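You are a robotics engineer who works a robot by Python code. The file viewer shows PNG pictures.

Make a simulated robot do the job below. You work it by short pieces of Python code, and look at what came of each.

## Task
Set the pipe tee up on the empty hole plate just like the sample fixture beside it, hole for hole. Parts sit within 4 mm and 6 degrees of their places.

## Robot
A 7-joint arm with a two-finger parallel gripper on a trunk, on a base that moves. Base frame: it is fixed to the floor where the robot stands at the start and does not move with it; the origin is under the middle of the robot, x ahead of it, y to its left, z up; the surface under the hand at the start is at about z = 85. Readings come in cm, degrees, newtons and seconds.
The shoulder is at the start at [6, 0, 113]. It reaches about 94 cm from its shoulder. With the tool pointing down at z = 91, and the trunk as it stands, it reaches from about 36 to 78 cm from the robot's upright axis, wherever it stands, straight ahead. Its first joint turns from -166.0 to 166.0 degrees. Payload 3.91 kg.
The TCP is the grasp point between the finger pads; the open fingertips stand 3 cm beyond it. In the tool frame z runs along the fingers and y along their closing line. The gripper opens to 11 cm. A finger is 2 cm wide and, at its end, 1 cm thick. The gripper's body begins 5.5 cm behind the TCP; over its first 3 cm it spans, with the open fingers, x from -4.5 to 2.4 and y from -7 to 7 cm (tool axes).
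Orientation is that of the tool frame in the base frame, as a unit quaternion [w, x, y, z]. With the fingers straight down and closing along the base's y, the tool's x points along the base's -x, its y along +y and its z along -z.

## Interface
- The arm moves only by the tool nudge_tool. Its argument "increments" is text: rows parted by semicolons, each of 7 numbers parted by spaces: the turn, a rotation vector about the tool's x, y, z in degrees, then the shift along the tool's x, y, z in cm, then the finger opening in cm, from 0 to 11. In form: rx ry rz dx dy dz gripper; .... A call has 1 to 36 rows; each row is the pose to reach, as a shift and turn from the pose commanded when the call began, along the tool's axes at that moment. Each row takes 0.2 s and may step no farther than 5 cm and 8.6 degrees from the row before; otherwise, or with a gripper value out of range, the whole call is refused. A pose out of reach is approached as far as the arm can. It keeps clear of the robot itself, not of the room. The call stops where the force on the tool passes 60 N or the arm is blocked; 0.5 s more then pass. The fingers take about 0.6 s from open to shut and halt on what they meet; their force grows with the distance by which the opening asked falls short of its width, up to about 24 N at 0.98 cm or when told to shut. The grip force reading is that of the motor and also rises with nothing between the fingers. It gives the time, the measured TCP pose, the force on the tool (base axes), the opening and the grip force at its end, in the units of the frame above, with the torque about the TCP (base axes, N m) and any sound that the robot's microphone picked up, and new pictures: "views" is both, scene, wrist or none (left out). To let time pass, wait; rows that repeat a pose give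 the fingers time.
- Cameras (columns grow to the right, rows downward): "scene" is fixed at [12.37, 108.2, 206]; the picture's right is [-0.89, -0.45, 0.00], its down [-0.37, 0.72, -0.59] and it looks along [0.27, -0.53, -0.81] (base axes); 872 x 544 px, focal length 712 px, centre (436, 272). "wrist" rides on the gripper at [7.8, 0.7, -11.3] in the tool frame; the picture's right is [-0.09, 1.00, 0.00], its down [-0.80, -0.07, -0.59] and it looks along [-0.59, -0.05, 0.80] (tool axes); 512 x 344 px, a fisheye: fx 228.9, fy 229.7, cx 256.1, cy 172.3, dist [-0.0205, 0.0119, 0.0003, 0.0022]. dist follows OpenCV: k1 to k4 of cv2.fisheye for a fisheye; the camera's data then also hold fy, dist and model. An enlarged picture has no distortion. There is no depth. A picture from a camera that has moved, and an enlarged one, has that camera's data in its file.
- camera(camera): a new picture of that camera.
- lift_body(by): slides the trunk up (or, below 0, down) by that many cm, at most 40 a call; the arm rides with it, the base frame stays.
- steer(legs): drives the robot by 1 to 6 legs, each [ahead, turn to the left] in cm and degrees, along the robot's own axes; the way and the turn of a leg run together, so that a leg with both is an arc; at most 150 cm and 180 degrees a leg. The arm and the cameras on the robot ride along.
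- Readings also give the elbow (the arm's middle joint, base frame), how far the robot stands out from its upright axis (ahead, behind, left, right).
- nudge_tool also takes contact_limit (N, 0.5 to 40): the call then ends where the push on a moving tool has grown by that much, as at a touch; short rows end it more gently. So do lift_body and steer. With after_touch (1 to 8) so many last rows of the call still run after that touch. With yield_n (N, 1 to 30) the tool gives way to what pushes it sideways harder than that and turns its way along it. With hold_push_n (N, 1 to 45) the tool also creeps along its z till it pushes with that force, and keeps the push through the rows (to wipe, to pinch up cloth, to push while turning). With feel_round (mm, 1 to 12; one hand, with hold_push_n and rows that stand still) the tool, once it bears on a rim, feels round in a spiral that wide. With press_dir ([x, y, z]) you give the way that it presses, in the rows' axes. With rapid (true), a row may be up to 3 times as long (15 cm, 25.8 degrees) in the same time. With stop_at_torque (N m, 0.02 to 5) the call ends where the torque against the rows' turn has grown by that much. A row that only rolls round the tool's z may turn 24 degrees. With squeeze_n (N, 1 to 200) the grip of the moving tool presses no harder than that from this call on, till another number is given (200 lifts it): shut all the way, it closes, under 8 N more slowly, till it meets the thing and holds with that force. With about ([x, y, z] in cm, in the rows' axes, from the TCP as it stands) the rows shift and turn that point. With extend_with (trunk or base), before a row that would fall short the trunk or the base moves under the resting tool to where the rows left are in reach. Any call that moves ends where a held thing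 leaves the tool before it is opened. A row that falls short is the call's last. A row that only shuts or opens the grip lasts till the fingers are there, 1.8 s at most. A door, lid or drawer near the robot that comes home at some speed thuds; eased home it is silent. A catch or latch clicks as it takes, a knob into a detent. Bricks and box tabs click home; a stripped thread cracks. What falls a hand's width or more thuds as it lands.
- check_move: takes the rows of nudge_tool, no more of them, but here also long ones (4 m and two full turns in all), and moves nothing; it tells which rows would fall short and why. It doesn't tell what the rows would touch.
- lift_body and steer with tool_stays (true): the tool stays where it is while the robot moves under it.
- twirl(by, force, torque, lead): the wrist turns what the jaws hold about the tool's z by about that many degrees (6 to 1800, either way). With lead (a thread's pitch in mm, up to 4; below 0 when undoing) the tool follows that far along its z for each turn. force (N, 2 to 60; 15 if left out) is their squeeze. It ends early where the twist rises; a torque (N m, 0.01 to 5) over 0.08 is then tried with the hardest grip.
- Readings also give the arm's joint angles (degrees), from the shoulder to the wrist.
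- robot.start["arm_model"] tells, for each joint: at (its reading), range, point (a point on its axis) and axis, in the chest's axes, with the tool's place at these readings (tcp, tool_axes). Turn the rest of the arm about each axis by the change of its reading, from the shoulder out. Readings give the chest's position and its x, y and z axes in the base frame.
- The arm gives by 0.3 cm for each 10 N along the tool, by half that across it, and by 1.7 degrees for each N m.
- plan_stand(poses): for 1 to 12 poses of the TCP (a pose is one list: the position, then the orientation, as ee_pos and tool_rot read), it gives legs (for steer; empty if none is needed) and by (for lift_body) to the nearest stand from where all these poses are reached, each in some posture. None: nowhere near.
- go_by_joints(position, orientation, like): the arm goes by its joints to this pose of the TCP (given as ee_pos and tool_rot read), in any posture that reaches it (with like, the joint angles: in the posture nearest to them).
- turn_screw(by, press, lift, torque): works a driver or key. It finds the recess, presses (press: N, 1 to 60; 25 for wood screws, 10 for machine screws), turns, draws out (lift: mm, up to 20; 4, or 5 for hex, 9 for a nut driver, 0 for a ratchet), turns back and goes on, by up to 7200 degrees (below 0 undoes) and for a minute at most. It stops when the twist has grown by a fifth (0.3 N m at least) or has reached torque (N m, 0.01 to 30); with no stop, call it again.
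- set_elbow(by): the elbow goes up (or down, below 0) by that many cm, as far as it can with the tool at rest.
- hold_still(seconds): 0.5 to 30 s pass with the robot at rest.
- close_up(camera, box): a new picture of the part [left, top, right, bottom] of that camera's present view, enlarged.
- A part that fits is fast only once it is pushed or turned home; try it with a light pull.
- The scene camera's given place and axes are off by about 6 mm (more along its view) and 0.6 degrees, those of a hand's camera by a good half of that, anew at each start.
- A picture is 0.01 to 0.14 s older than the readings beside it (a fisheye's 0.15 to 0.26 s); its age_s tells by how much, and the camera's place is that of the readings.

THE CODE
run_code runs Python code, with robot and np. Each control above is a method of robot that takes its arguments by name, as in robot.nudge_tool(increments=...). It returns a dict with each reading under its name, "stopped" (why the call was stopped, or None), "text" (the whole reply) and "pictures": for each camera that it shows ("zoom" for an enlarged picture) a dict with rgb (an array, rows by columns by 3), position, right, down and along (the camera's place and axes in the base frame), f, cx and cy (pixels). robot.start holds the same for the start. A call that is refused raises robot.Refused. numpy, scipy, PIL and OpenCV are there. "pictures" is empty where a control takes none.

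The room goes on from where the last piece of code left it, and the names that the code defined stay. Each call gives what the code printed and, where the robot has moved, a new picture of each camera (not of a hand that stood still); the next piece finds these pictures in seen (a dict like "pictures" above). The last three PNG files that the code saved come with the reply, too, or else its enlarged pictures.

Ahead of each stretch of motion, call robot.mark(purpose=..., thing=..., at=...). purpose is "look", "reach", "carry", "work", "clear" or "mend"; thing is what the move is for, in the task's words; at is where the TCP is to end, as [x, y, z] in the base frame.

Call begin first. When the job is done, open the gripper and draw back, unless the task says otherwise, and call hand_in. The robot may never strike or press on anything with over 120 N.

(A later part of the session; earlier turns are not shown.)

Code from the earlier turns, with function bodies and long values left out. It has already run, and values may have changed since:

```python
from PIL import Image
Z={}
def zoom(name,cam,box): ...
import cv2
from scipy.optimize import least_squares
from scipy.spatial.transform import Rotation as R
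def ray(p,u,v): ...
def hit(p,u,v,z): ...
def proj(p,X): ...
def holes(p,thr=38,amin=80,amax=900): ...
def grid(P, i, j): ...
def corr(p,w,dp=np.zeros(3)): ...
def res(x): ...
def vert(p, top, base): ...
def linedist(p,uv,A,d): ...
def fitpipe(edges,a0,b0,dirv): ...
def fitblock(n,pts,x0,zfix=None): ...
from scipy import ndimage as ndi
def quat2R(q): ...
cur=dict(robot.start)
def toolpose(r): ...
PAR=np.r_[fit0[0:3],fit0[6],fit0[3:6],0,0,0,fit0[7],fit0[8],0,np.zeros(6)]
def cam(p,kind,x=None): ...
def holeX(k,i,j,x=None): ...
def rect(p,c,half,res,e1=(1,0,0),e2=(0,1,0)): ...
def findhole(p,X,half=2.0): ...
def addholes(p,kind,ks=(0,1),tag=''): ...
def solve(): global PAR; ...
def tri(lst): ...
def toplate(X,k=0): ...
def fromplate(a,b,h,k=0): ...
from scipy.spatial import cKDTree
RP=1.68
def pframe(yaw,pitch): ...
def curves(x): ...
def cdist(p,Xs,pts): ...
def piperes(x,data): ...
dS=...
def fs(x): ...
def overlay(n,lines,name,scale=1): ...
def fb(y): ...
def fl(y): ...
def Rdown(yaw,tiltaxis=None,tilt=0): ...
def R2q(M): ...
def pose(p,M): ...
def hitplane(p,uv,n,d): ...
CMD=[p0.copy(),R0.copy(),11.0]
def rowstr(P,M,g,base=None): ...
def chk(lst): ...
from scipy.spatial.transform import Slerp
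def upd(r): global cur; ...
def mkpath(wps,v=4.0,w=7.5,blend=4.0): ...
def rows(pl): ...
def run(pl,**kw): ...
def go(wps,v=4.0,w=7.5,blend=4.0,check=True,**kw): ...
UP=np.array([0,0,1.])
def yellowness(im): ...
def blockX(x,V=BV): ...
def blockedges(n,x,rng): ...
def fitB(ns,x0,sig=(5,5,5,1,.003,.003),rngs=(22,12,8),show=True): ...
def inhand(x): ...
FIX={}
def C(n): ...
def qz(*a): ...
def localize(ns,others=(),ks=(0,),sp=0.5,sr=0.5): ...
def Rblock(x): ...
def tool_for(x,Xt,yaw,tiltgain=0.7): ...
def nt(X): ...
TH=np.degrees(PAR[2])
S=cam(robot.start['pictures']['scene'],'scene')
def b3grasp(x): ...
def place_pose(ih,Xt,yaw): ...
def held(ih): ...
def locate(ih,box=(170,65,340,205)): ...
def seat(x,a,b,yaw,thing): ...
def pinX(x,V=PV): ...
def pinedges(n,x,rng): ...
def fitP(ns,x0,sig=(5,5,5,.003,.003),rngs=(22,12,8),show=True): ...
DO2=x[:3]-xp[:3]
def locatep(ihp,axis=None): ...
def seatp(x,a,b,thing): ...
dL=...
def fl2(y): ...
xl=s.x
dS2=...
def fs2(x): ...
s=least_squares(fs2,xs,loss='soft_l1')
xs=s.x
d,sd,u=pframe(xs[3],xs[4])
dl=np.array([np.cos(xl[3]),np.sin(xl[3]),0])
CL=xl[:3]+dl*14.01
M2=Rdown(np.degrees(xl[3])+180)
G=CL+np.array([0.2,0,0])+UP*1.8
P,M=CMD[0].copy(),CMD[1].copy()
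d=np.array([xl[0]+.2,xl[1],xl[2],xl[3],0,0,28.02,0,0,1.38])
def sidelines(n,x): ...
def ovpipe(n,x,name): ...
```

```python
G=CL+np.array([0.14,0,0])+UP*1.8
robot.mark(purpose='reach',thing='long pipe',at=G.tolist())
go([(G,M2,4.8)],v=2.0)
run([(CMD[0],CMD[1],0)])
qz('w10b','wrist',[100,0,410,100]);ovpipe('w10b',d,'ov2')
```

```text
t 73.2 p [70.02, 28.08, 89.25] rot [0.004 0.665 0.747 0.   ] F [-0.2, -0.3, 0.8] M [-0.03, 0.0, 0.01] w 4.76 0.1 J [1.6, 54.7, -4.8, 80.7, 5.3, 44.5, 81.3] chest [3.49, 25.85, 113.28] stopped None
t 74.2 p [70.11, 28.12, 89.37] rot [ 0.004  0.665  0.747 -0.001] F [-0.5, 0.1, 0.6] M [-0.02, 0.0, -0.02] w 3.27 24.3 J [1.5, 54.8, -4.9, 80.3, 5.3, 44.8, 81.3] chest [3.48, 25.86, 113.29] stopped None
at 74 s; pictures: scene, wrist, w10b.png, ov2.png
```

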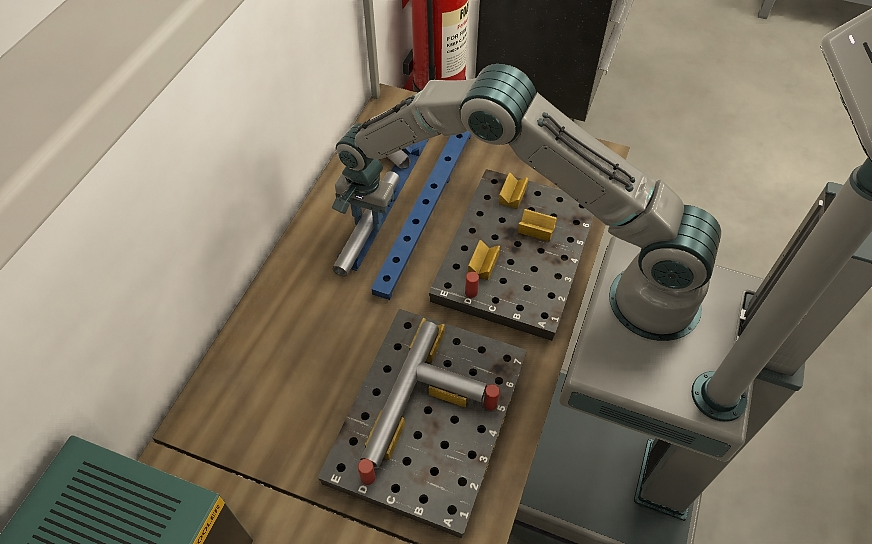

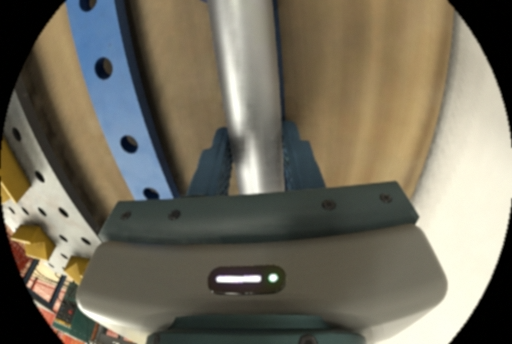

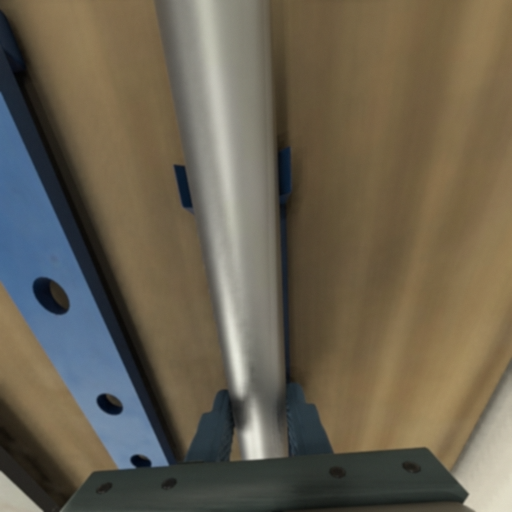

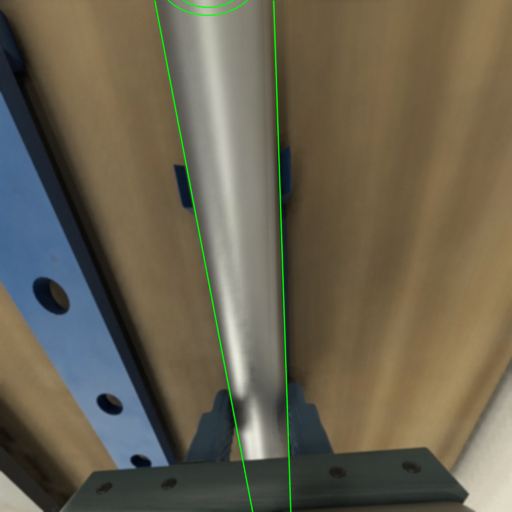

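```python
Mg=CMD[1].copy();Pg=CMD[0].copy()
DOr=np.array([0.17,0.07,-0.05])
ihl=Mg.T@(CL+np.array([0.17,0,0])-Pg);print(ihl)
M=R.from_rotvec([0,0,PAR[2]-np.pi/2-xl[3]]).as_matrix()@Mg
G=fromplate(15,15.9,3.57)+DOr-M@ihl
robot.mark(purpose='carry',thing='long pipe',at=G.tolist())
go([(CMD[0]+UP*9.5,CMD[1],0),(G+UP*5,M,0),(G+UP*1.2,M,0)],v=3.2,blend=3.5)
upd(robot.hold_still(seconds=0.5))
uv=proj(S,fromplate(15,2,4))[0];qz('u','scene',[int(uv[0]-35),int(uv[1]-28),int(uv[0]+35),int(uv[1]+20)])
uv=proj(S,fromplate(15,29,4))[0];qz('u2','scene',[int(uv[0]-35),int(uv[1]-22),int(uv[0]+35),int(uv[1]+26)])
qz('w5b','wrist',[100,0,410,100]);fx=localize(['w5b'])
P,M=toolpose(cur);dd=M@Mg.T@dl;c=P+M@ihl;c=c+fx[:3]+np.cross(fx[3:],c-Z['w5b']['position'])
xr=np.r_[c-dd*14.01,np.arctan2(dd[1],dd[0]),np.arcsin(dd[2]),0,28.02,0,0,1.38];print(toplate(xr[:3]).round(2),toplate(c+dd*14.01).round(2))
ovpipe('u',xr,'ov1');ovpipe('u2',xr,'ov2');ovpipe('w5b',xr,'ov3')
```

```text
[ 0.2347958  -0.00169331  1.71470857]
t 77.5 p [44.09, 18.93, 95.05] rot [ 0.004  0.665  0.747 -0.001] F [-0.6, 0.4, -7.9] M [0.0, -0.01, 0.01] w 3.27 23.9 J [13.5, 23.7, -5.5, 134.3, 5.3, 21.9, 65.9] chest [3.5, 25.98, 113.13] stopped None
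t 78.0 p [44.12, 18.92, 95.04] rot [ 0.004  0.665  0.747 -0.001] F [-0.3, -0.2, -7.3] M [0.0, -0.02, 0.02] w 3.27 23.9 J [13.5, 23.7, -5.4, 134.2, 5.3, 21.9, 65.9] chest [3.49, 25.98, 113.13] stopped None
localize 10 [-0.23 -0.06  0.17] [ 0.09 -0.32 -0.06] rms 0.008
[15.12  2.08  4.89] [15.11 30.1   4.89]
at 78 s; pictures: scene, wrist, ov1.png, ov2.png, ov3.png
```

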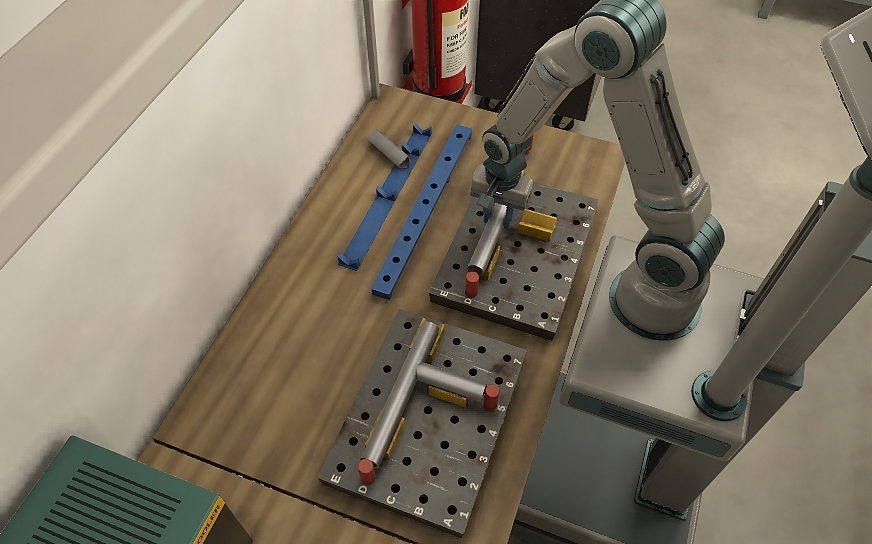

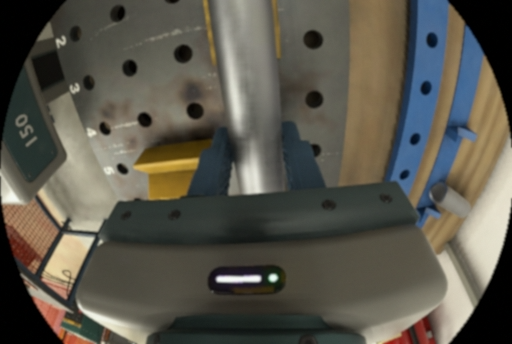

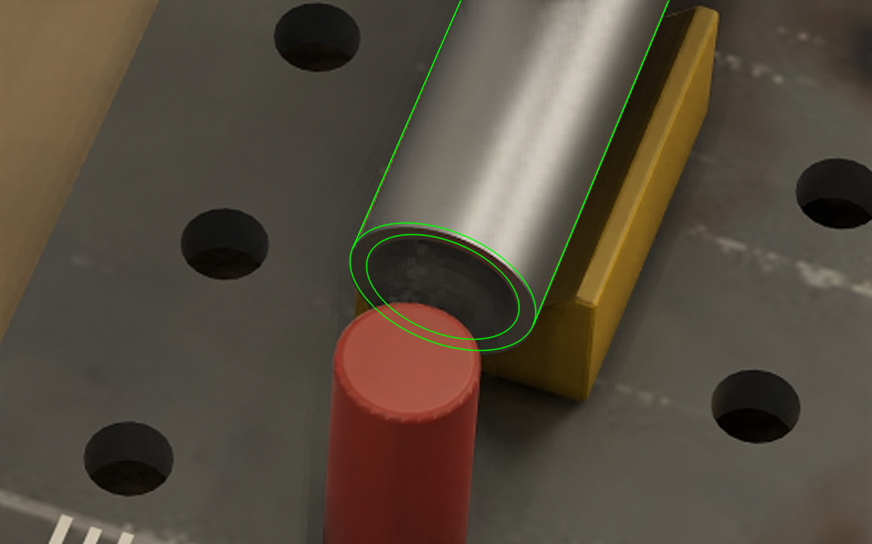

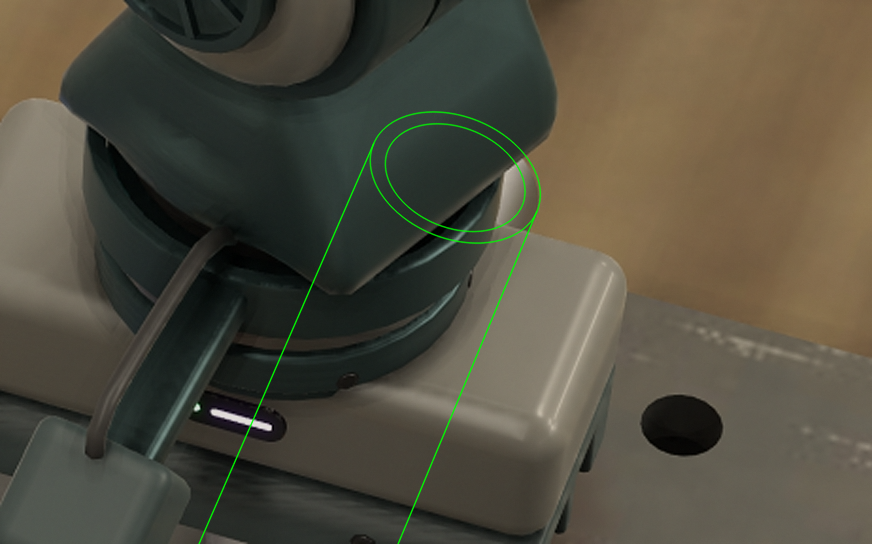

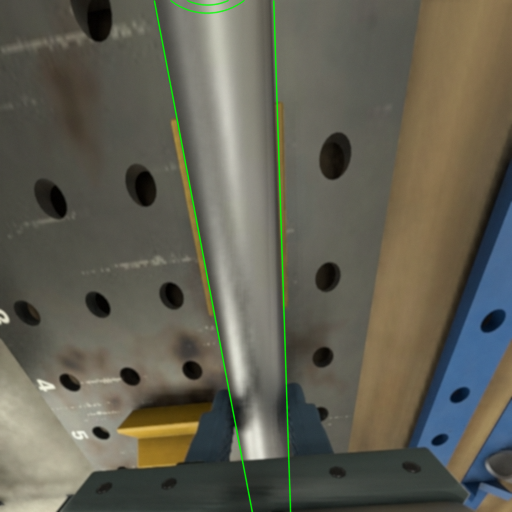

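```python
ea=np.array([np.cos(PAR[2]),np.sin(PAR[2]),0]);eb=np.array([np.sin(PAR[2]),-np.cos(PAR[2]),0])
def dv(a,b,h): return ea*a+eb*b+UP*h
P,M=CMD[0].copy(),CMD[1].copy()
robot.mark(purpose='carry',thing='long pipe',at=(P+dv(-.12,-.78,-1.28)).tolist())
r=run([(P+dv(-.12,b,h),M,0) for b,h in[(-.1,-.35),(-.25,-.75),(-.42,-1.05),(-.6,-1.1),(-.75,-1.1),(-.9,-1.1),(-1.0,-1.1)]],contact_limit=3)
print(toplate(CMD[0])-toplate(P))
uv=proj(S,fromplate(15,2,4))[0];qz('u','scene',[int(uv[0]-35),int(uv[1]-28),int(uv[0]+35),int(uv[1]+20)])
xr2=xr.copy();xr2[:3]=fromplate(15,1.27,3.57);ovpipe('u',xr2,'ov1')
```

```text
t 79.6 p [43.83, 19.85, 93.92] rot [0.004 0.666 0.746 0.001] F [0.3, -1.7, -5.1] M [-0.03, 0.0, -0.04] w 3.27 24.0 J [12.3, 25.0, -5.2, 135.2, 5.9, 19.6, 66.9] chest [3.48, 25.95, 113.13] stopped None
[-0.17574073 -0.95818328 -1.12      ]
at 80 s; pictures: scene, wrist, u.png, ov1.png
```

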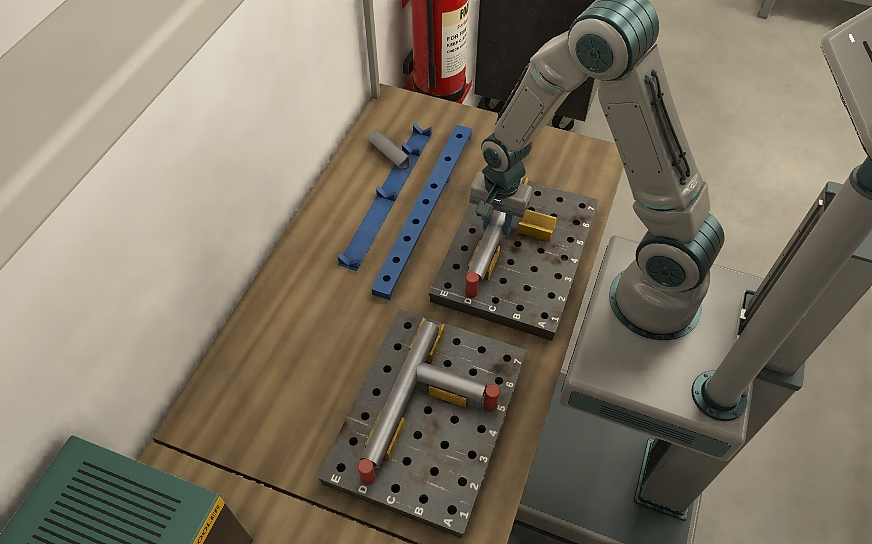

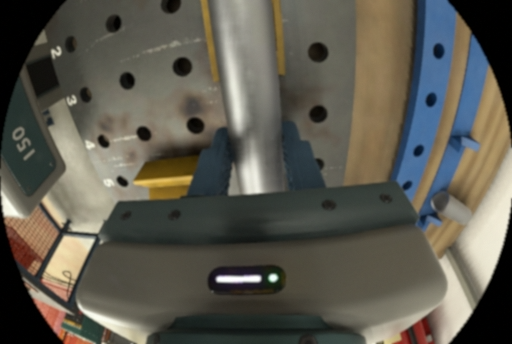

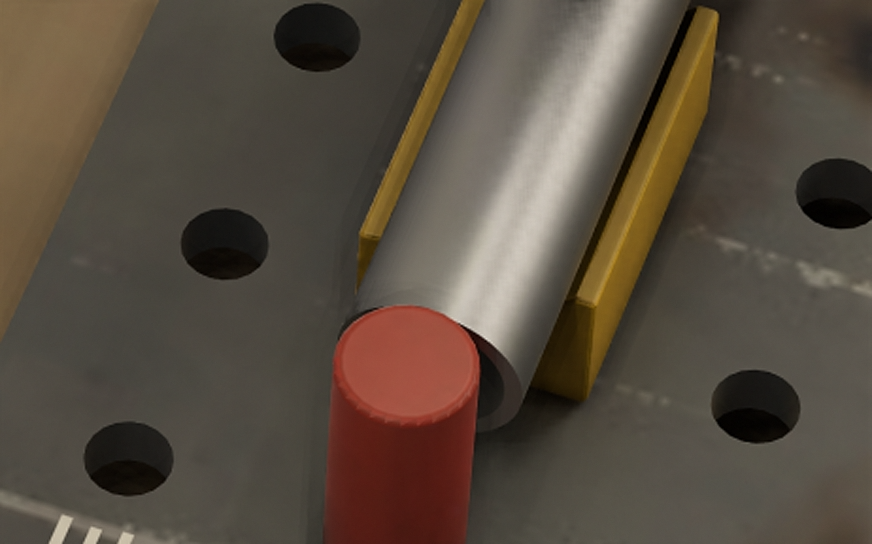

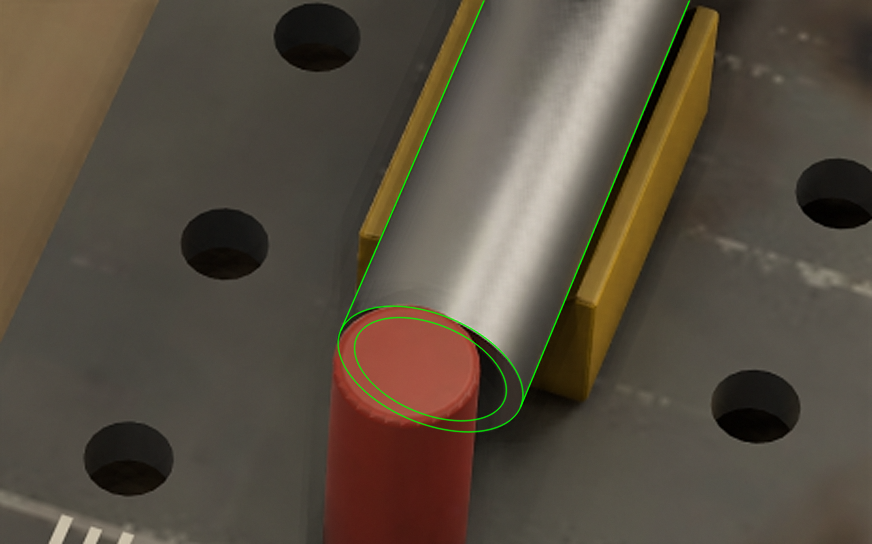

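```python
P,M=CMD[0].copy(),CMD[1].copy()
robot.mark(purpose='carry',thing='long pipe',at=(P+dv(0,.04,-.2)).tolist())
run([(P+dv(0.02,.03,-.12),M,0),(P+dv(0.03,.04,-.25),M,0)],contact_limit=8)
def sgrasp(x,roll,ax=5.6,e=0.5,beta=5):
    d,sd,u=pframe(x[3],x[4]);ear=-np.sin(roll)*sd+np.cos(roll)*u
    M=np.stack([d,np.cross(-ear,d),-ear],1)@R.from_rotvec([0,-np.radians(beta),0]).as_matrix()
    return x[:3]+d*ax+(e-3)*M[:,2],M
xs[4]=np.radians(1.7)
G,M2=sgrasp(xs,np.radians(22));G=G+DO2
print(G,robot.check_move(increments=rowstr(G,M2,4))['text'])
robot.mark(purpose='clear',thing='long pipe',at=(CMD[0]+UP*5).tolist())
P,M=CMD[0].copy(),CMD[1].copy()
run([(P,M,4.8)])
robot.mark(purpose='reach',thing='short pipe',at=G.tolist())
go([(P+UP*6,M,4.8),(G-M2[:,2]*8-np.array([2,0,0]),M2,4.8),(G-M2[:,2]*3.6,M2,4.6)],v=3.8,blend=2.5)
upd(robot.hold_still(seconds=0.5))
qz('w11','wrist',[190,0,320,190]);qz('w11b','wrist',[205,0,295,75])
xw=xs.copy();xw[:3]+=DO2;ovpipe('w11',xw,'ov1')
```

```text
t 80.4 p [43.84, 19.92, 93.73] rot [0.005 0.664 0.748 0.   ] F [1.3, -1.8, -2.9] M [0.09, 0.0, 0.04] w 3.27 23.5 J [12.3, 25.3, -5.2, 135.1, 5.9, 19.4, 66.8] chest [3.48, 25.97, 113.13] stopped None
[78.03157493  7.02250668 89.32518942] every row is in reach
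t 81.0 p [43.86, 19.84, 93.65] rot [0.004 0.665 0.747 0.   ] F [0.4, -0.5, 0.1] M [0.02, -0.03, 0.01] w 4.76 0.0 J [12.2, 25.5, -5.2, 135.2, 6.0, 19.2, 66.9] chest [3.46, 25.98, 113.13] stopped None
t 84.4 p [78.31, 8.55, 92.62] rot [-0.009  0.176  0.965 -0.192] F [-0.2, 0.1, -0.4] M [0.0, -0.01, -0.02] w 4.59 0.0 J [13.7, 73.5, -2.7, 37.1, -20.5, 72.4, 19.0] chest [3.4, 25.93, 113.23] stopped None
t 84.9 p [78.32, 8.55, 92.63] rot [-0.009  0.176  0.965 -0.192] F [-0.1, 0.5, -0.7] M [-0.03, 0.01, 0.01] w 4.59 0.0 J [13.7, 73.4, -2.7, 37.2, -20.5, 72.4, 19.0] chest [3.41, 25.93, 113.22] stopped None
at 85 s; pictures: scene, wrist, w11.png, w11b.png, ov1.png
```

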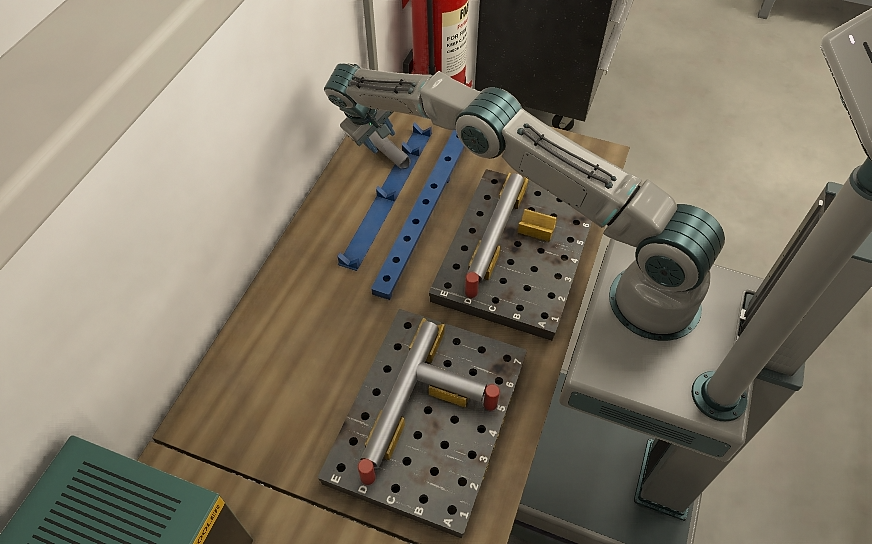

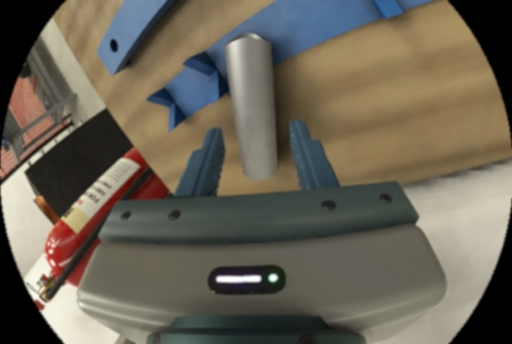

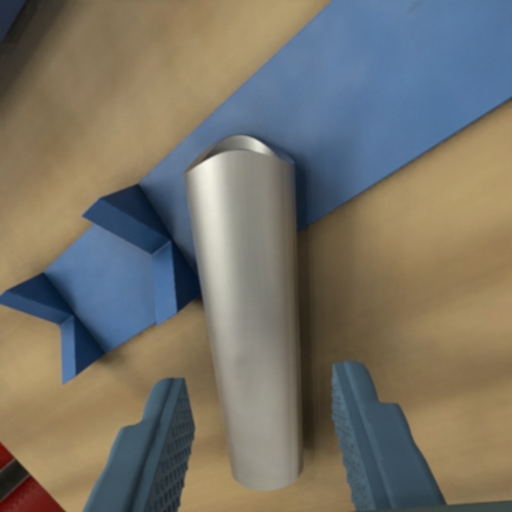

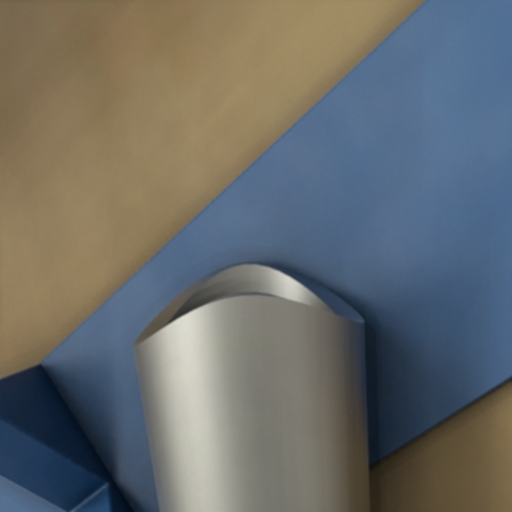

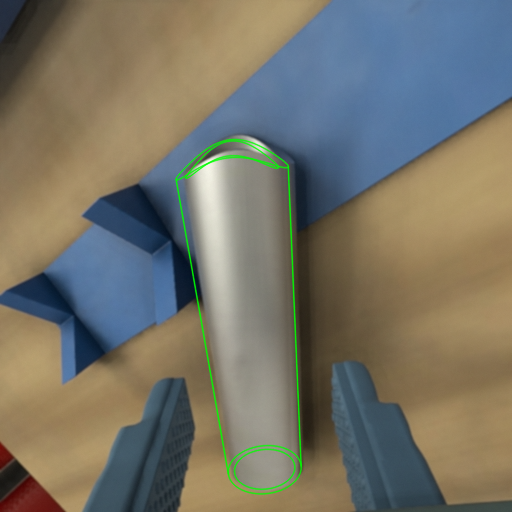

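```python
def snap(n,pts,kind,x,rng=3.0):
    p=C(n);im=cv2.GaussianBlur(p['rgb'].astype(np.float32),(0,0),0.8)
    L=np.concatenate([np.array([l[0]+(l[-1]-l[0])*t for t in np.linspace(-.1,1.1,400)]) for l in sidelines(n,x)]) if kind=='side' else curves(x)[kind]
    uv=proj(p,L);_,i=cKDTree(uv).query(pts);i=np.clip(i,1,len(uv)-2);out=[]
    for q,k in zip(np.array(pts,float),i):
        t=uv[k+1]-uv[k-1];t/=np.linalg.norm(t);no=np.array([t[1],-t[0]]);ts=np.arange(-rng-1,rng+1.01,.25);qq=q+ts[:,None]*no-.5
        pr=np.stack([ndi.map_coordinates(im[...,c],[qq[:,1],qq[:,0]],order=1) for c in range(3)],1)
        g=np.linalg.norm(ndi.gaussian_filter1d(pr,2,axis=0,order=1),axis=1)[4:-4];out.append(tuple(q+ts[4:-4][np.argmax(g)]*no))
    return out
dW=[('w11b','out',[(145,330),(170,303),(200,282),(230,267),(255,264),(280,271),(310,286),(340,304),(358,317),(150,337),(175,319),(205,303),(235,295),(265,295),(295,302),(325,310),(350,319)]),
('w11b','side',[(139,370),(148,440),(158,505),(366,345),(368,420),(371,500)]),('w11','side',[(191,215),(205,305),(216,375),(228,450),(297,200),(299,300),(302,400),(303,450)]),('w11','flat',[(237,481),(250,488),(267,490),(285,486),(297,478)])]
def fw(y,data): return np.r_[piperes(np.r_[y[:7],y[7],y[8],1.38],data)/0.015,(y[2]-86.72)/0.15,(y[4]-0.03)/0.01,(y[6]-11.97)/0.06,(y[7]-.6)/.03,(y[8]-.35)/.2]
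y=np.r_[xw[:6],11.97,.6,.35]
for it in range(2):
    data=dW if it==0 else [(n,k,snap(n,p,k,np.r_[y,1.38])) for n,k,p in dW]
    s=least_squares(lambda y:fw(y,data),y,loss='soft_l1');y=s.x;print(y.round(2),np.degrees(y[3:6]).round(1),np.std(s.fun).round(2))
xw=np.r_[y,1.38];ovpipe('w11b',xw,'ov1');ovpipe('w11',xw,'ov2')
G,M2=sgrasp(xw,xw[5]);print(G,CMD[1].T@(G-CMD[0]),np.degrees(R.from_matrix(CMD[1].T@M2).as_rotvec()))
X,e=tri([('w11',(156,324)),('w8t',(77,456))]);X2,e2=tri([('w11',(175,316)),('w8t',(130,443))])
print('prong in grasp frame',M2.T@(X+DO2/2-G),M2.T@(X2+DO2/2-G),e,e2)
```

```text
[82.95  4.08 86.68  2.75  0.01  0.41 11.79  0.61  0.46] [157.8   0.7  23.4] 2.03
[82.99  4.02 86.68  2.75  0.01  0.42 11.82  0.63  0.32] [157.6   0.8  23.9] 2.88
[78.02433399  7.15810309 89.03494932] [-0.02005668  0.04234159  3.86613369] [ 1.97485277 -0.75670141  0.58020309]
prong in grasp frame [ 1.3999183  -3.69768343  2.72012322] [ 1.89489848 -2.82267706  2.07142548] [np.float64(0.017), np.float64(0.017)] [np.float64(0.086), np.float64(0.086)]
at 85 s; pictures: ov1.png, ov2.png
```

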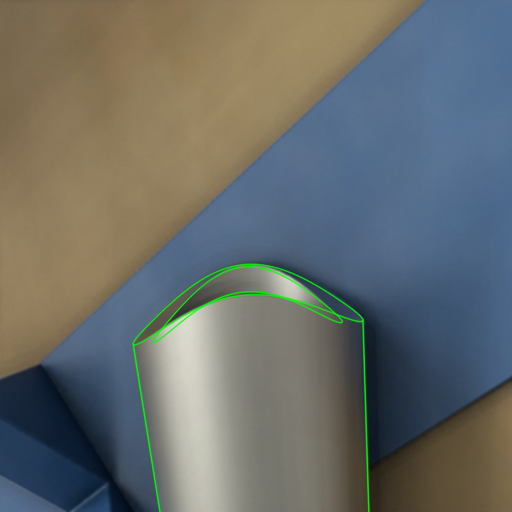

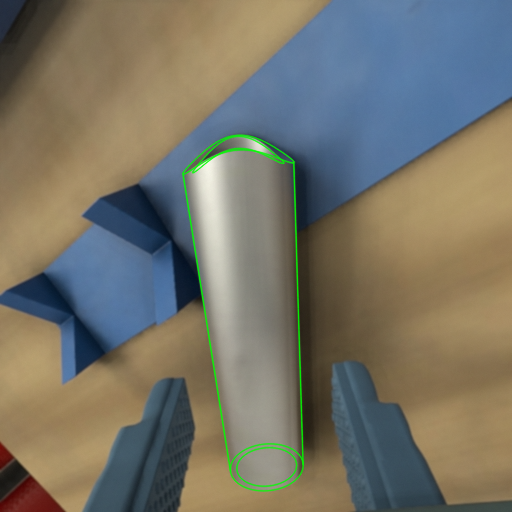

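```python
RP=1.665
s=least_squares(lambda y:fw(y,dW),y,loss='soft_l1');y=s.x;print(y.round(2),np.degrees(y[3:6]).round(1),np.std(s.fun).round(2))
xw=np.r_[y,1.38];xw[2]=86.68;xw[4]=np.radians(1.2)
G,M2=sgrasp(xw,np.radians(23),e=0.5);print(G)
robot.mark(purpose='reach',thing='short pipe',at=G.tolist())
pl=[(G-M2[:,2]*h,M2,g) for h,g in[(3.0,4.3),(2.2,4.0),(1.5,3.95),(0.9,3.95),(0.4,3.95),(0.1,3.95),(0,3.95)]]
r=run(pl,contact_limit=5)
print(M2.T@(CMD[0]-G))
qz('w11','wrist',[190,0,320,200]);qz('u','scene',[355,115,425,175]);ovpipe('w11',xw,'ov2')
```

```text
[82.9   4.15 86.77  2.76  0.01  0.41 11.69  0.64  0.32] [157.9   0.7  23.6] 1.99
[77.9214108   7.21917358 89.09384303]
t 86.9 p [77.84, 7.23, 88.99] rot [-0.008  0.176  0.963 -0.201] F [0.4, 0.4, 0.7] M [-0.01, -0.03, 0.01] w 4.02 0.1 J [14.2, 75.8, -3.7, 38.6, -21.1, 68.5, 20.0] chest [3.4, 25.93, 113.23] stopped None
[0.08617637 0.02223915 0.09801713]
at 87 s; pictures: scene, wrist, w11.png, u.png, ov2.png
```

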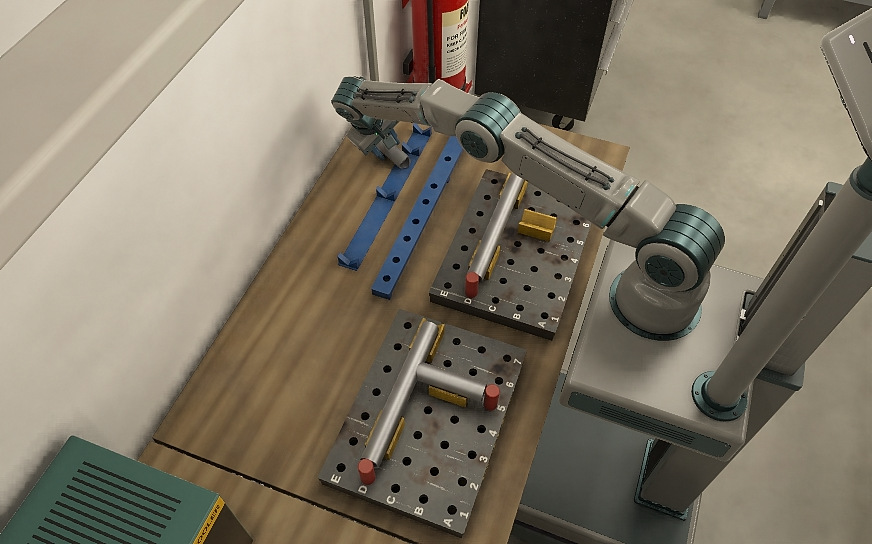

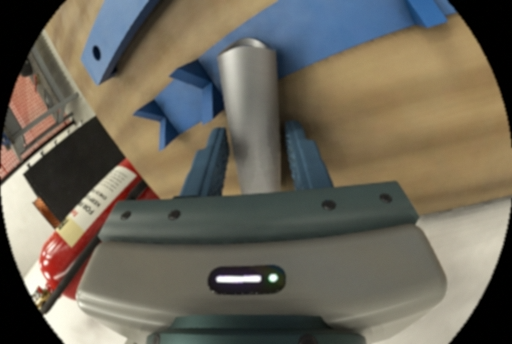

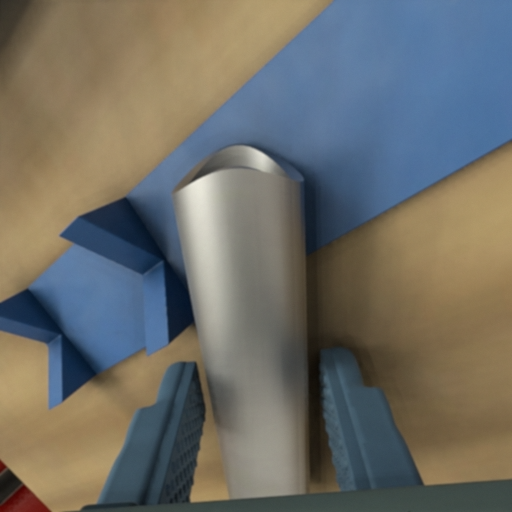

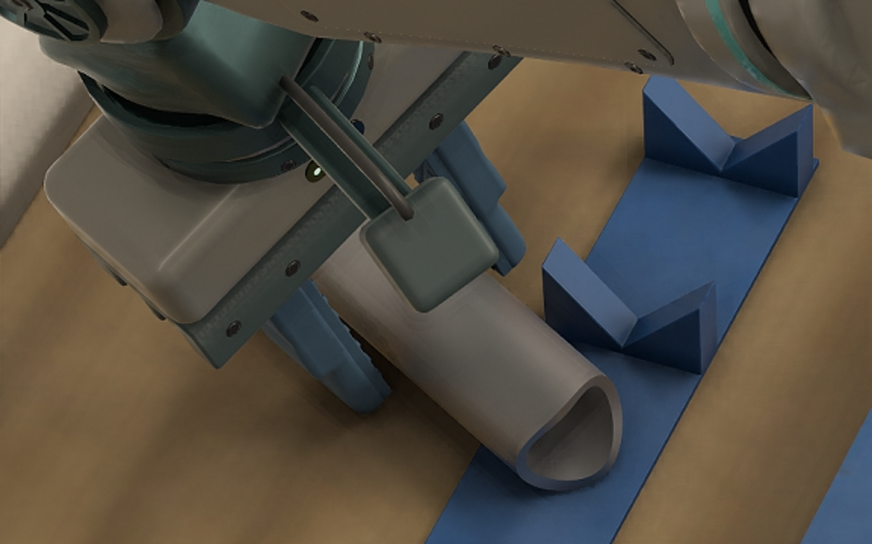

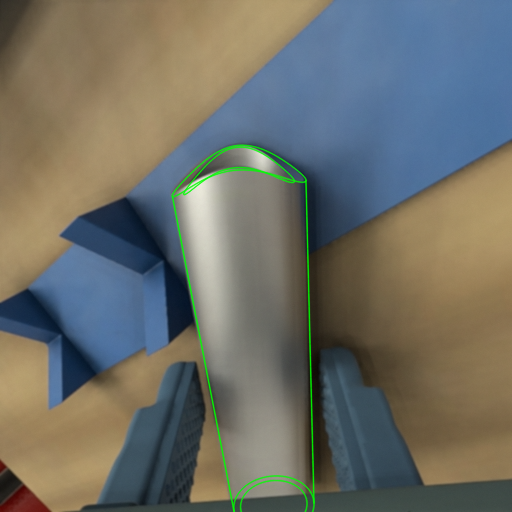

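```python
robot.mark(purpose='reach',thing='short pipe',at=CMD[0].tolist())
run([(CMD[0],CMD[1],0)])
qz('w11','wrist',[190,0,320,200]);qz('u','scene',[355,115,425,175]);qz('w11b','wrist',[205,15,295,90])
```

```text
t 87.4 p [77.84, 7.2, 89.03] rot [-0.006  0.177  0.963 -0.202] F [0.3, -1.4, 1.7] M [-0.04, -0.03, -0.07] w 3.29 24.0 J [14.2, 75.8, -3.7, 38.6, -21.1, 68.5, 20.1] chest [3.39, 25.93, 113.23] stopped None
at 87 s; pictures: scene, wrist, w11.png, u.png, w11b.png
```

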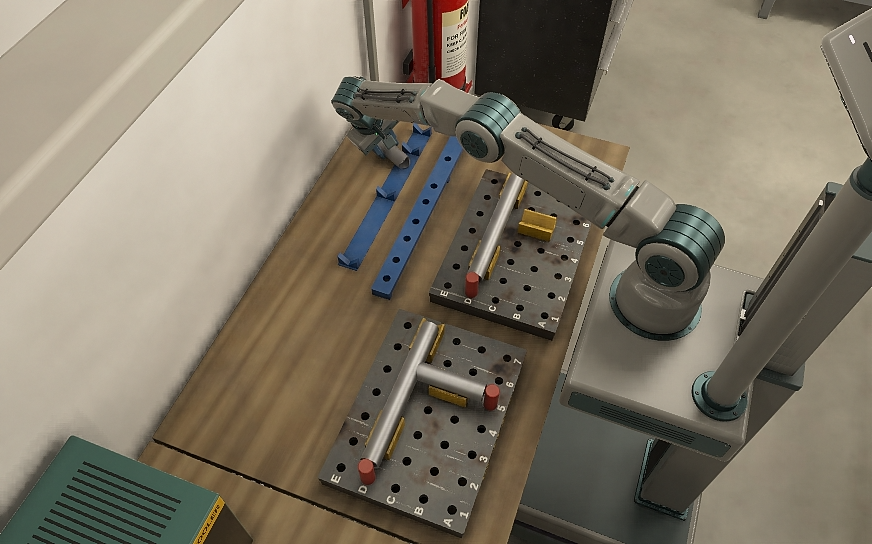

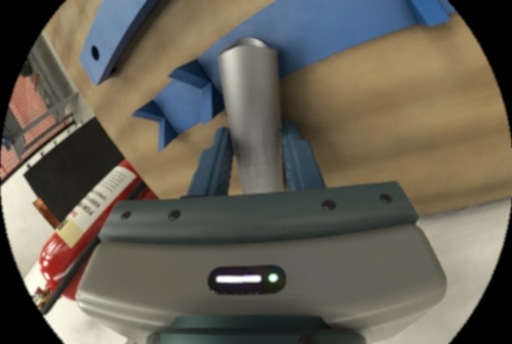

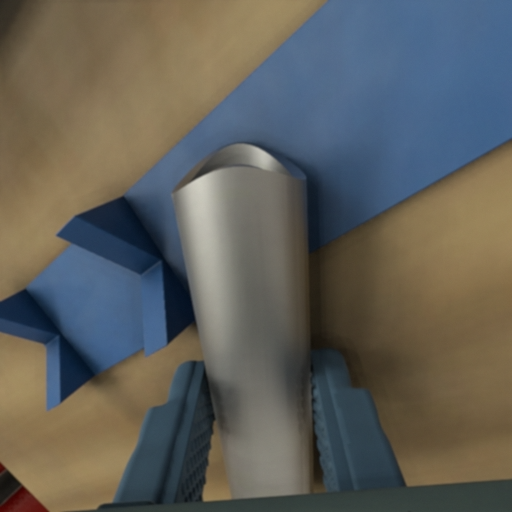

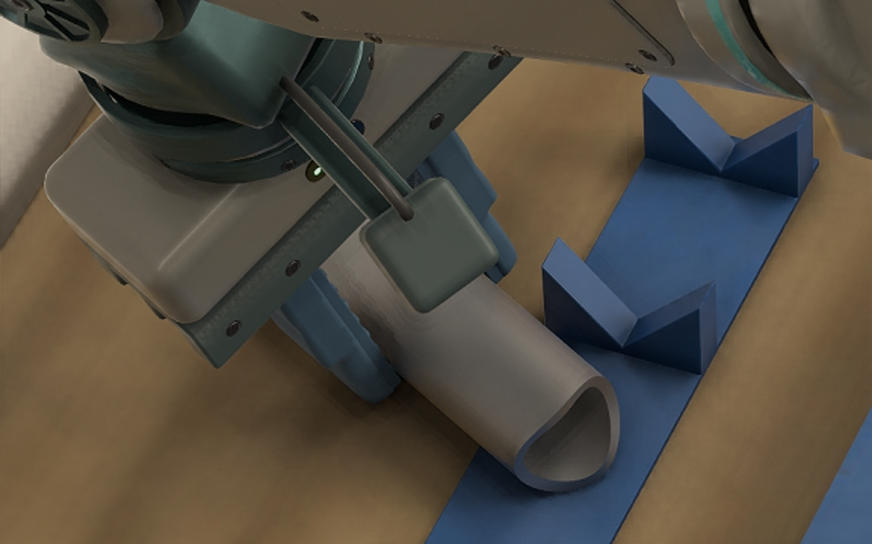

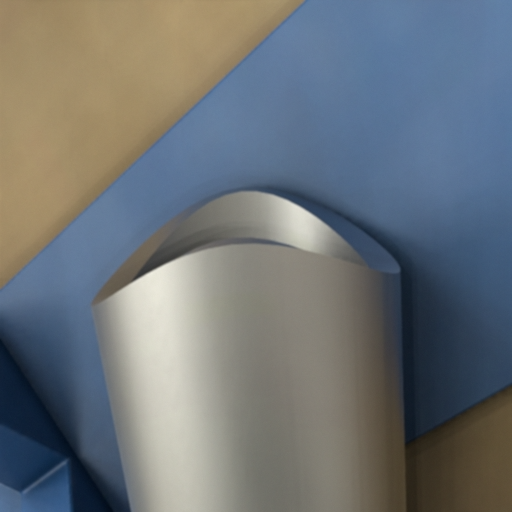

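```python
dW=[('w11b','out',[(100,291),(125,262),(160,229),(200,203),(245,190),(290,199),(330,214),(370,240),(395,260),(110,296),(135,279),(170,260),(210,246),(250,242),(290,246),(330,255),(370,267),(392,272)]),
('w11b','side',[(98,335),(113,420),(129,505),(401,300),(404,400),(406,500)]),('w11','side',[(180,235),(191,300),(201,350),(227,490),(308,220),(310,300),(311,345),(314,485)])]
dU=[('u','out',[(597,375),(612,385),(619,410),(619,435),(612,462),(598,480),(570,489),(545,491),(524,483),(514,468),(520,448),(535,431),(560,416),(580,390)]),('u','side',[(505,292),(560,336),(410,387),(480,445)])]
def fw2(y,data):
    P,M=toolpose(cur);d,_,_=pframe(y[3],y[4])
    return np.r_[piperes(np.r_[y[:9],1.38],data)/0.015,(y[2]-86.68)/0.1,(y[4]-0.021)/0.01,(y[6]-11.85)/0.02,(y[7]-.6)/.03,(y[8]-.35)/.2]
for data in(dW,dU):
    y=np.r_[xw[:6],11.85,.6,.35]
    s=least_squares(lambda y:fw2(y,data),y,loss='soft_l1');y=s.x;print(y.round(2),np.degrees(y[3:6]).round(1),np.std(s.fun).round(2))
    if data is dW: yw=y.copy();ovpipe('w11b',np.r_[y,1.38],'ov1')
    else: ovpipe('u',np.r_[y,1.38],'ov2')
def pipeM(y):
    d,sd,u=pframe(y[3],y[4]);ear=-np.sin(y[5])*sd+np.cos(y[5])*u;return np.stack([d,np.cross(ear,d),ear],1)
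P,M=toolpose(cur);print(M.T@(yw[:3]+pipeM(yw)[:,0]*5.7-P),M.T@pipeM(yw))
```

```text
[82.87  4.15 86.91  2.76  0.01  0.41 11.85  0.64  0.28] [158.1   0.4  23.7] 1.19
[82.81  4.3  86.77  2.75  0.02  0.36 11.85  0.63  0.43] [157.6   1.4  20.5] 2.61
[ 0.04683188 -0.05764456  2.28316251] [[ 0.99720628  0.00152697 -0.07468134]
 [ 0.00233907 -0.99993907  0.01078798]
 [-0.07466032 -0.01093253 -0.99714909]]
at 87 s; pictures: ov1.png, ov2.png
```

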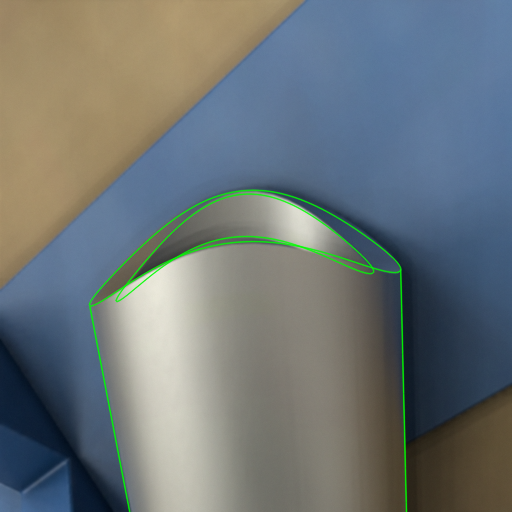

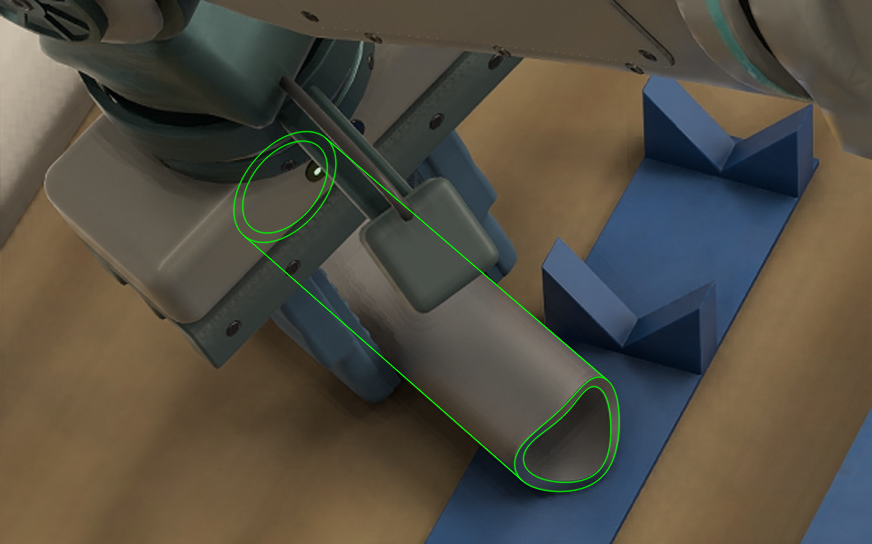

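```python
ihs_p=np.array([0.05,0.0,2.35]);ihs_R=np.array([[1,0,0],[0,-1,0],[0,0,-1.]]);ihs_R=R.from_rotvec([0,np.radians(4.7),0]).as_matrix()@ihs_R
print(ihs_R.round(3))
M3=R.from_rotvec([0,0,PAR[2]]).as_matrix()@ihs_R.T
DOs=np.array([0.17,0.07,-0.08])
H=fromplate(0.22+5.7,20,3.57+1.1)+DOs-M3@ihs_p
robot.mark(purpose='carry',thing='short pipe',at=(H+dv(1.2,0,-1.1)).tolist())
P,M=CMD[0].copy(),CMD[1].copy()
sl=Slerp([0,1],R.from_matrix([M,M3]))
wps=[(P-M[:,2]*4+UP*1,M,0),(P+np.array([-7,1.5,11.5]),sl([0.17]).as_matrix()[0],0),(H+UP*5.8+ea*1.0,M3,0),(H,M3,0)]
pl=mkpath(wps,v=3.6,w=8.2,blend=3);print(len(pl))
for a in pl[::3]:print(a[0].round(1),np.degrees(np.arctan2(a[1][1,0],a[1][0,0])).round(0))
go(wps,v=3.6,w=8.2,blend=3)
upd(robot.hold_still(seconds=0.5))
qz('w5b','wrist',[100,0,410,200]);qz('w12','wrist',[190,0,320,110])
uv=proj(S,fromplate(8,20,4))[0];qz('u','scene',[int(uv[0]-55),int(uv[1]-35),int(uv[0]+55),int(uv[1]+35)])
fx=localize(['w5b'],others=['w12'])
def heldpipe(fx):
    P,M=toolpose(cur);Mp=M@ihs_R;c=P+M@ihs_p;c=c+fx[:3]+np.cross(fx[3:],c-Z['w5b']['position']);dd=Mp[:,0]
    return np.r_[c-dd*5.7,np.arctan2(dd[1],dd[0]),np.arcsin(dd[2]),0,11.85,.63,.35,1.38]
xh=heldpipe(fx);print(toplate(xh[:3]).round(2),np.degrees(xh[3:5]))
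ovpipe('w12',xh,'ov1');ovpipe('u',xh,'ov2');Image.fromarray(Z['w12']['rgb']).save('ov3.png')
```

```text
[[ 0.997  0.    -0.082]
 [ 0.    -1.     0.   ]
 [-0.082  0.    -0.997]]
24
[77.9  7.7 90.5] 160.0
[73.8  8.7 97.7] 145.0
[ 67.3   9.3 100.6] 121.0
[ 60.9  10.3 100.8] 97.0
[ 54.5  11.4 100.9] 73.0
[ 48.1  12.4 101.1] 49.0
[ 41.7  13.5 101.2] 26.0
[36.2 14.3 98.9] 7.0
t 92.6 p [35.65, 14.37, 95.79] rot [ 0.002  0.997  0.061 -0.042] F [0.8, -0.9, -3.3] M [0.0, 0.0, 0.03] w 3.29 23.8 J [1.6, 20.6, -30.4, 142.8, 18.9, 24.7, 130.6] chest [3.47, 25.9, 113.03] stopped None
t 93.1 p [35.66, 14.38, 95.82] rot [ 0.001  0.997  0.061 -0.043] F [1.0, 0.3, -3.1] M [0.0, 0.01, -0.01] w 3.29 24.0 J [1.5, 20.5, -30.5, 142.8, 18.8, 24.7, 130.7] chest [3.47, 25.9, 113.03] stopped None
localize 15 [-0.26 -0.15  0.04] [-0.08 -0.12 -0.15] rms 0.011
[ 0.23 19.89  4.93] [ 6.99510972 -0.2278098 ]
at 93 s; pictures: scene, wrist, ov1.png, ov2.png, ov3.png
```

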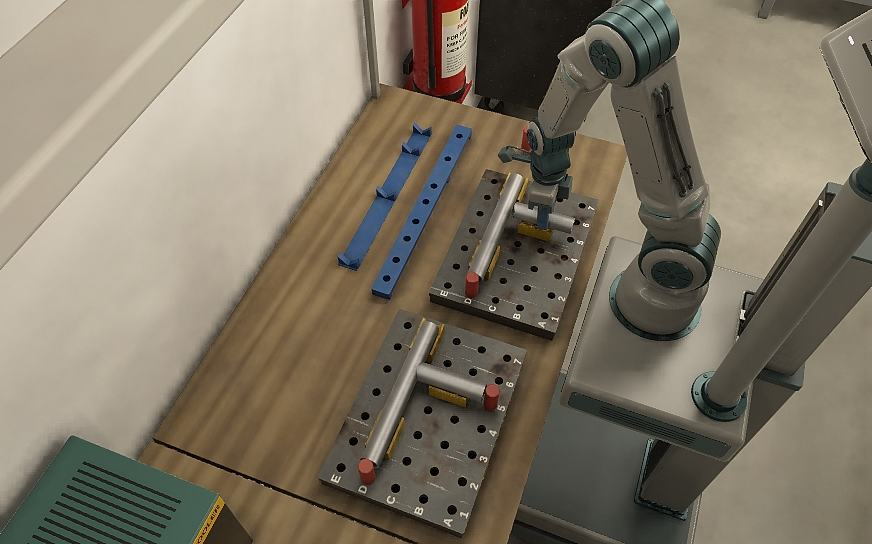

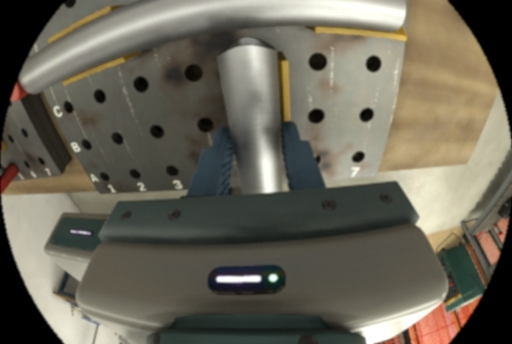

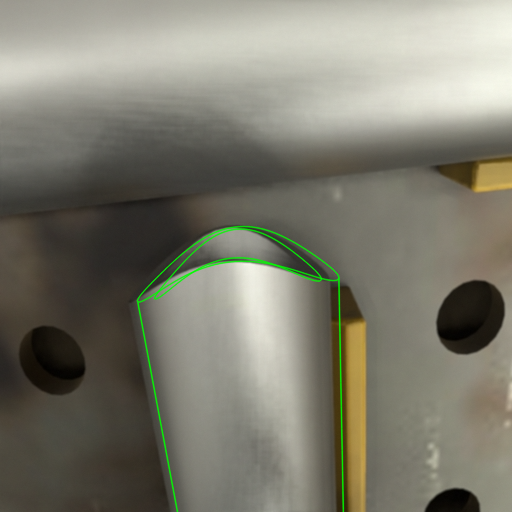

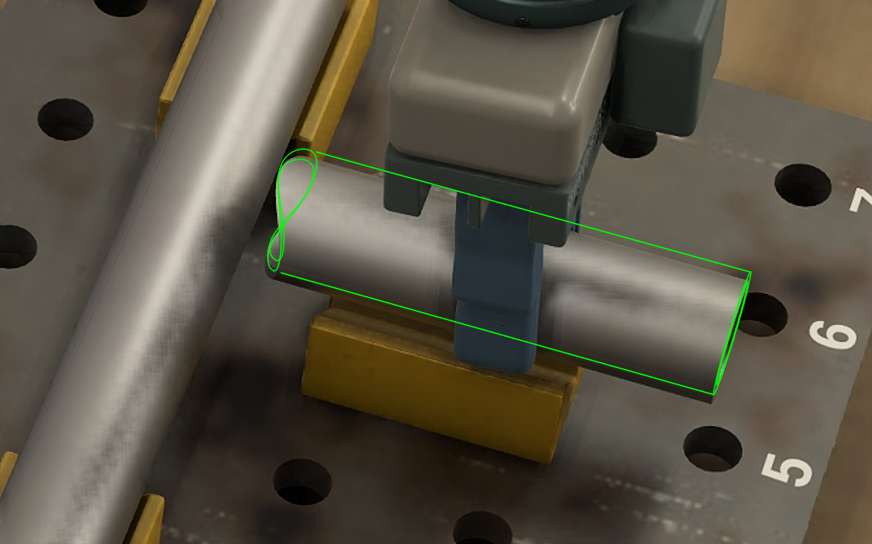

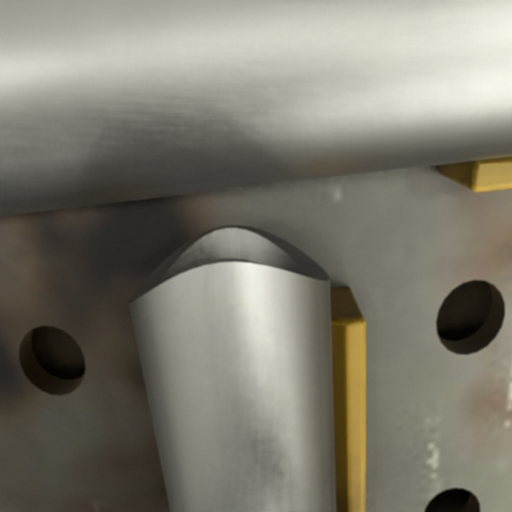

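```python
d12=[('w12','out',[(140,287),(170,259),(200,237),(232,226),(265,233),(295,252),(320,272),(145,293),(175,276),(205,264),(235,261),(270,265),(300,275)]),('w12','side',[(137,335),(153,420),(168,505),(331,330),(333,420),(334,505)]),
('u','side',[(325,163),(380,178),(600,236),(740,275),(285,282),(420,320),(560,359),(700,399)]),('u','flat',[(747,285),(738,320),(727,360),(716,395)]),('u','out',[(300,156),(283,168),(277,195),(278,225)])]
def f3(y): return np.r_[piperes(np.r_[y,.35,1.38],d12)/0.02,(y[7]-.62)/.03]
s=least_squares(f3,xh[:8],loss='soft_l1');y=s.x;print(toplate(y[:3]).round(2),np.degrees(y[3:6]).round(1)-[TH,0,0],y[6:].round(2),np.std(s.fun))
dd,_,_=pframe(y[3],y[4]);print('grip point',toplate(y[:3]+dd*5.7).round(2),'saddle',toplate(y[:3]+dd*y[6]).round(2))
yh=np.r_[y,.35,1.38];ovpipe('w12',yh,'ov1');ovpipe('u',yh,'ov2')
```

```text
[ 0.25 19.69  4.89] [-0.1258117 -0.7        0.4      ] [11.82  0.64] 1.3129270169259615
grip point [ 5.95 19.7   4.82] saddle [12.06 19.72  4.74]
at 93 s; pictures: ov1.png, ov2.png
```

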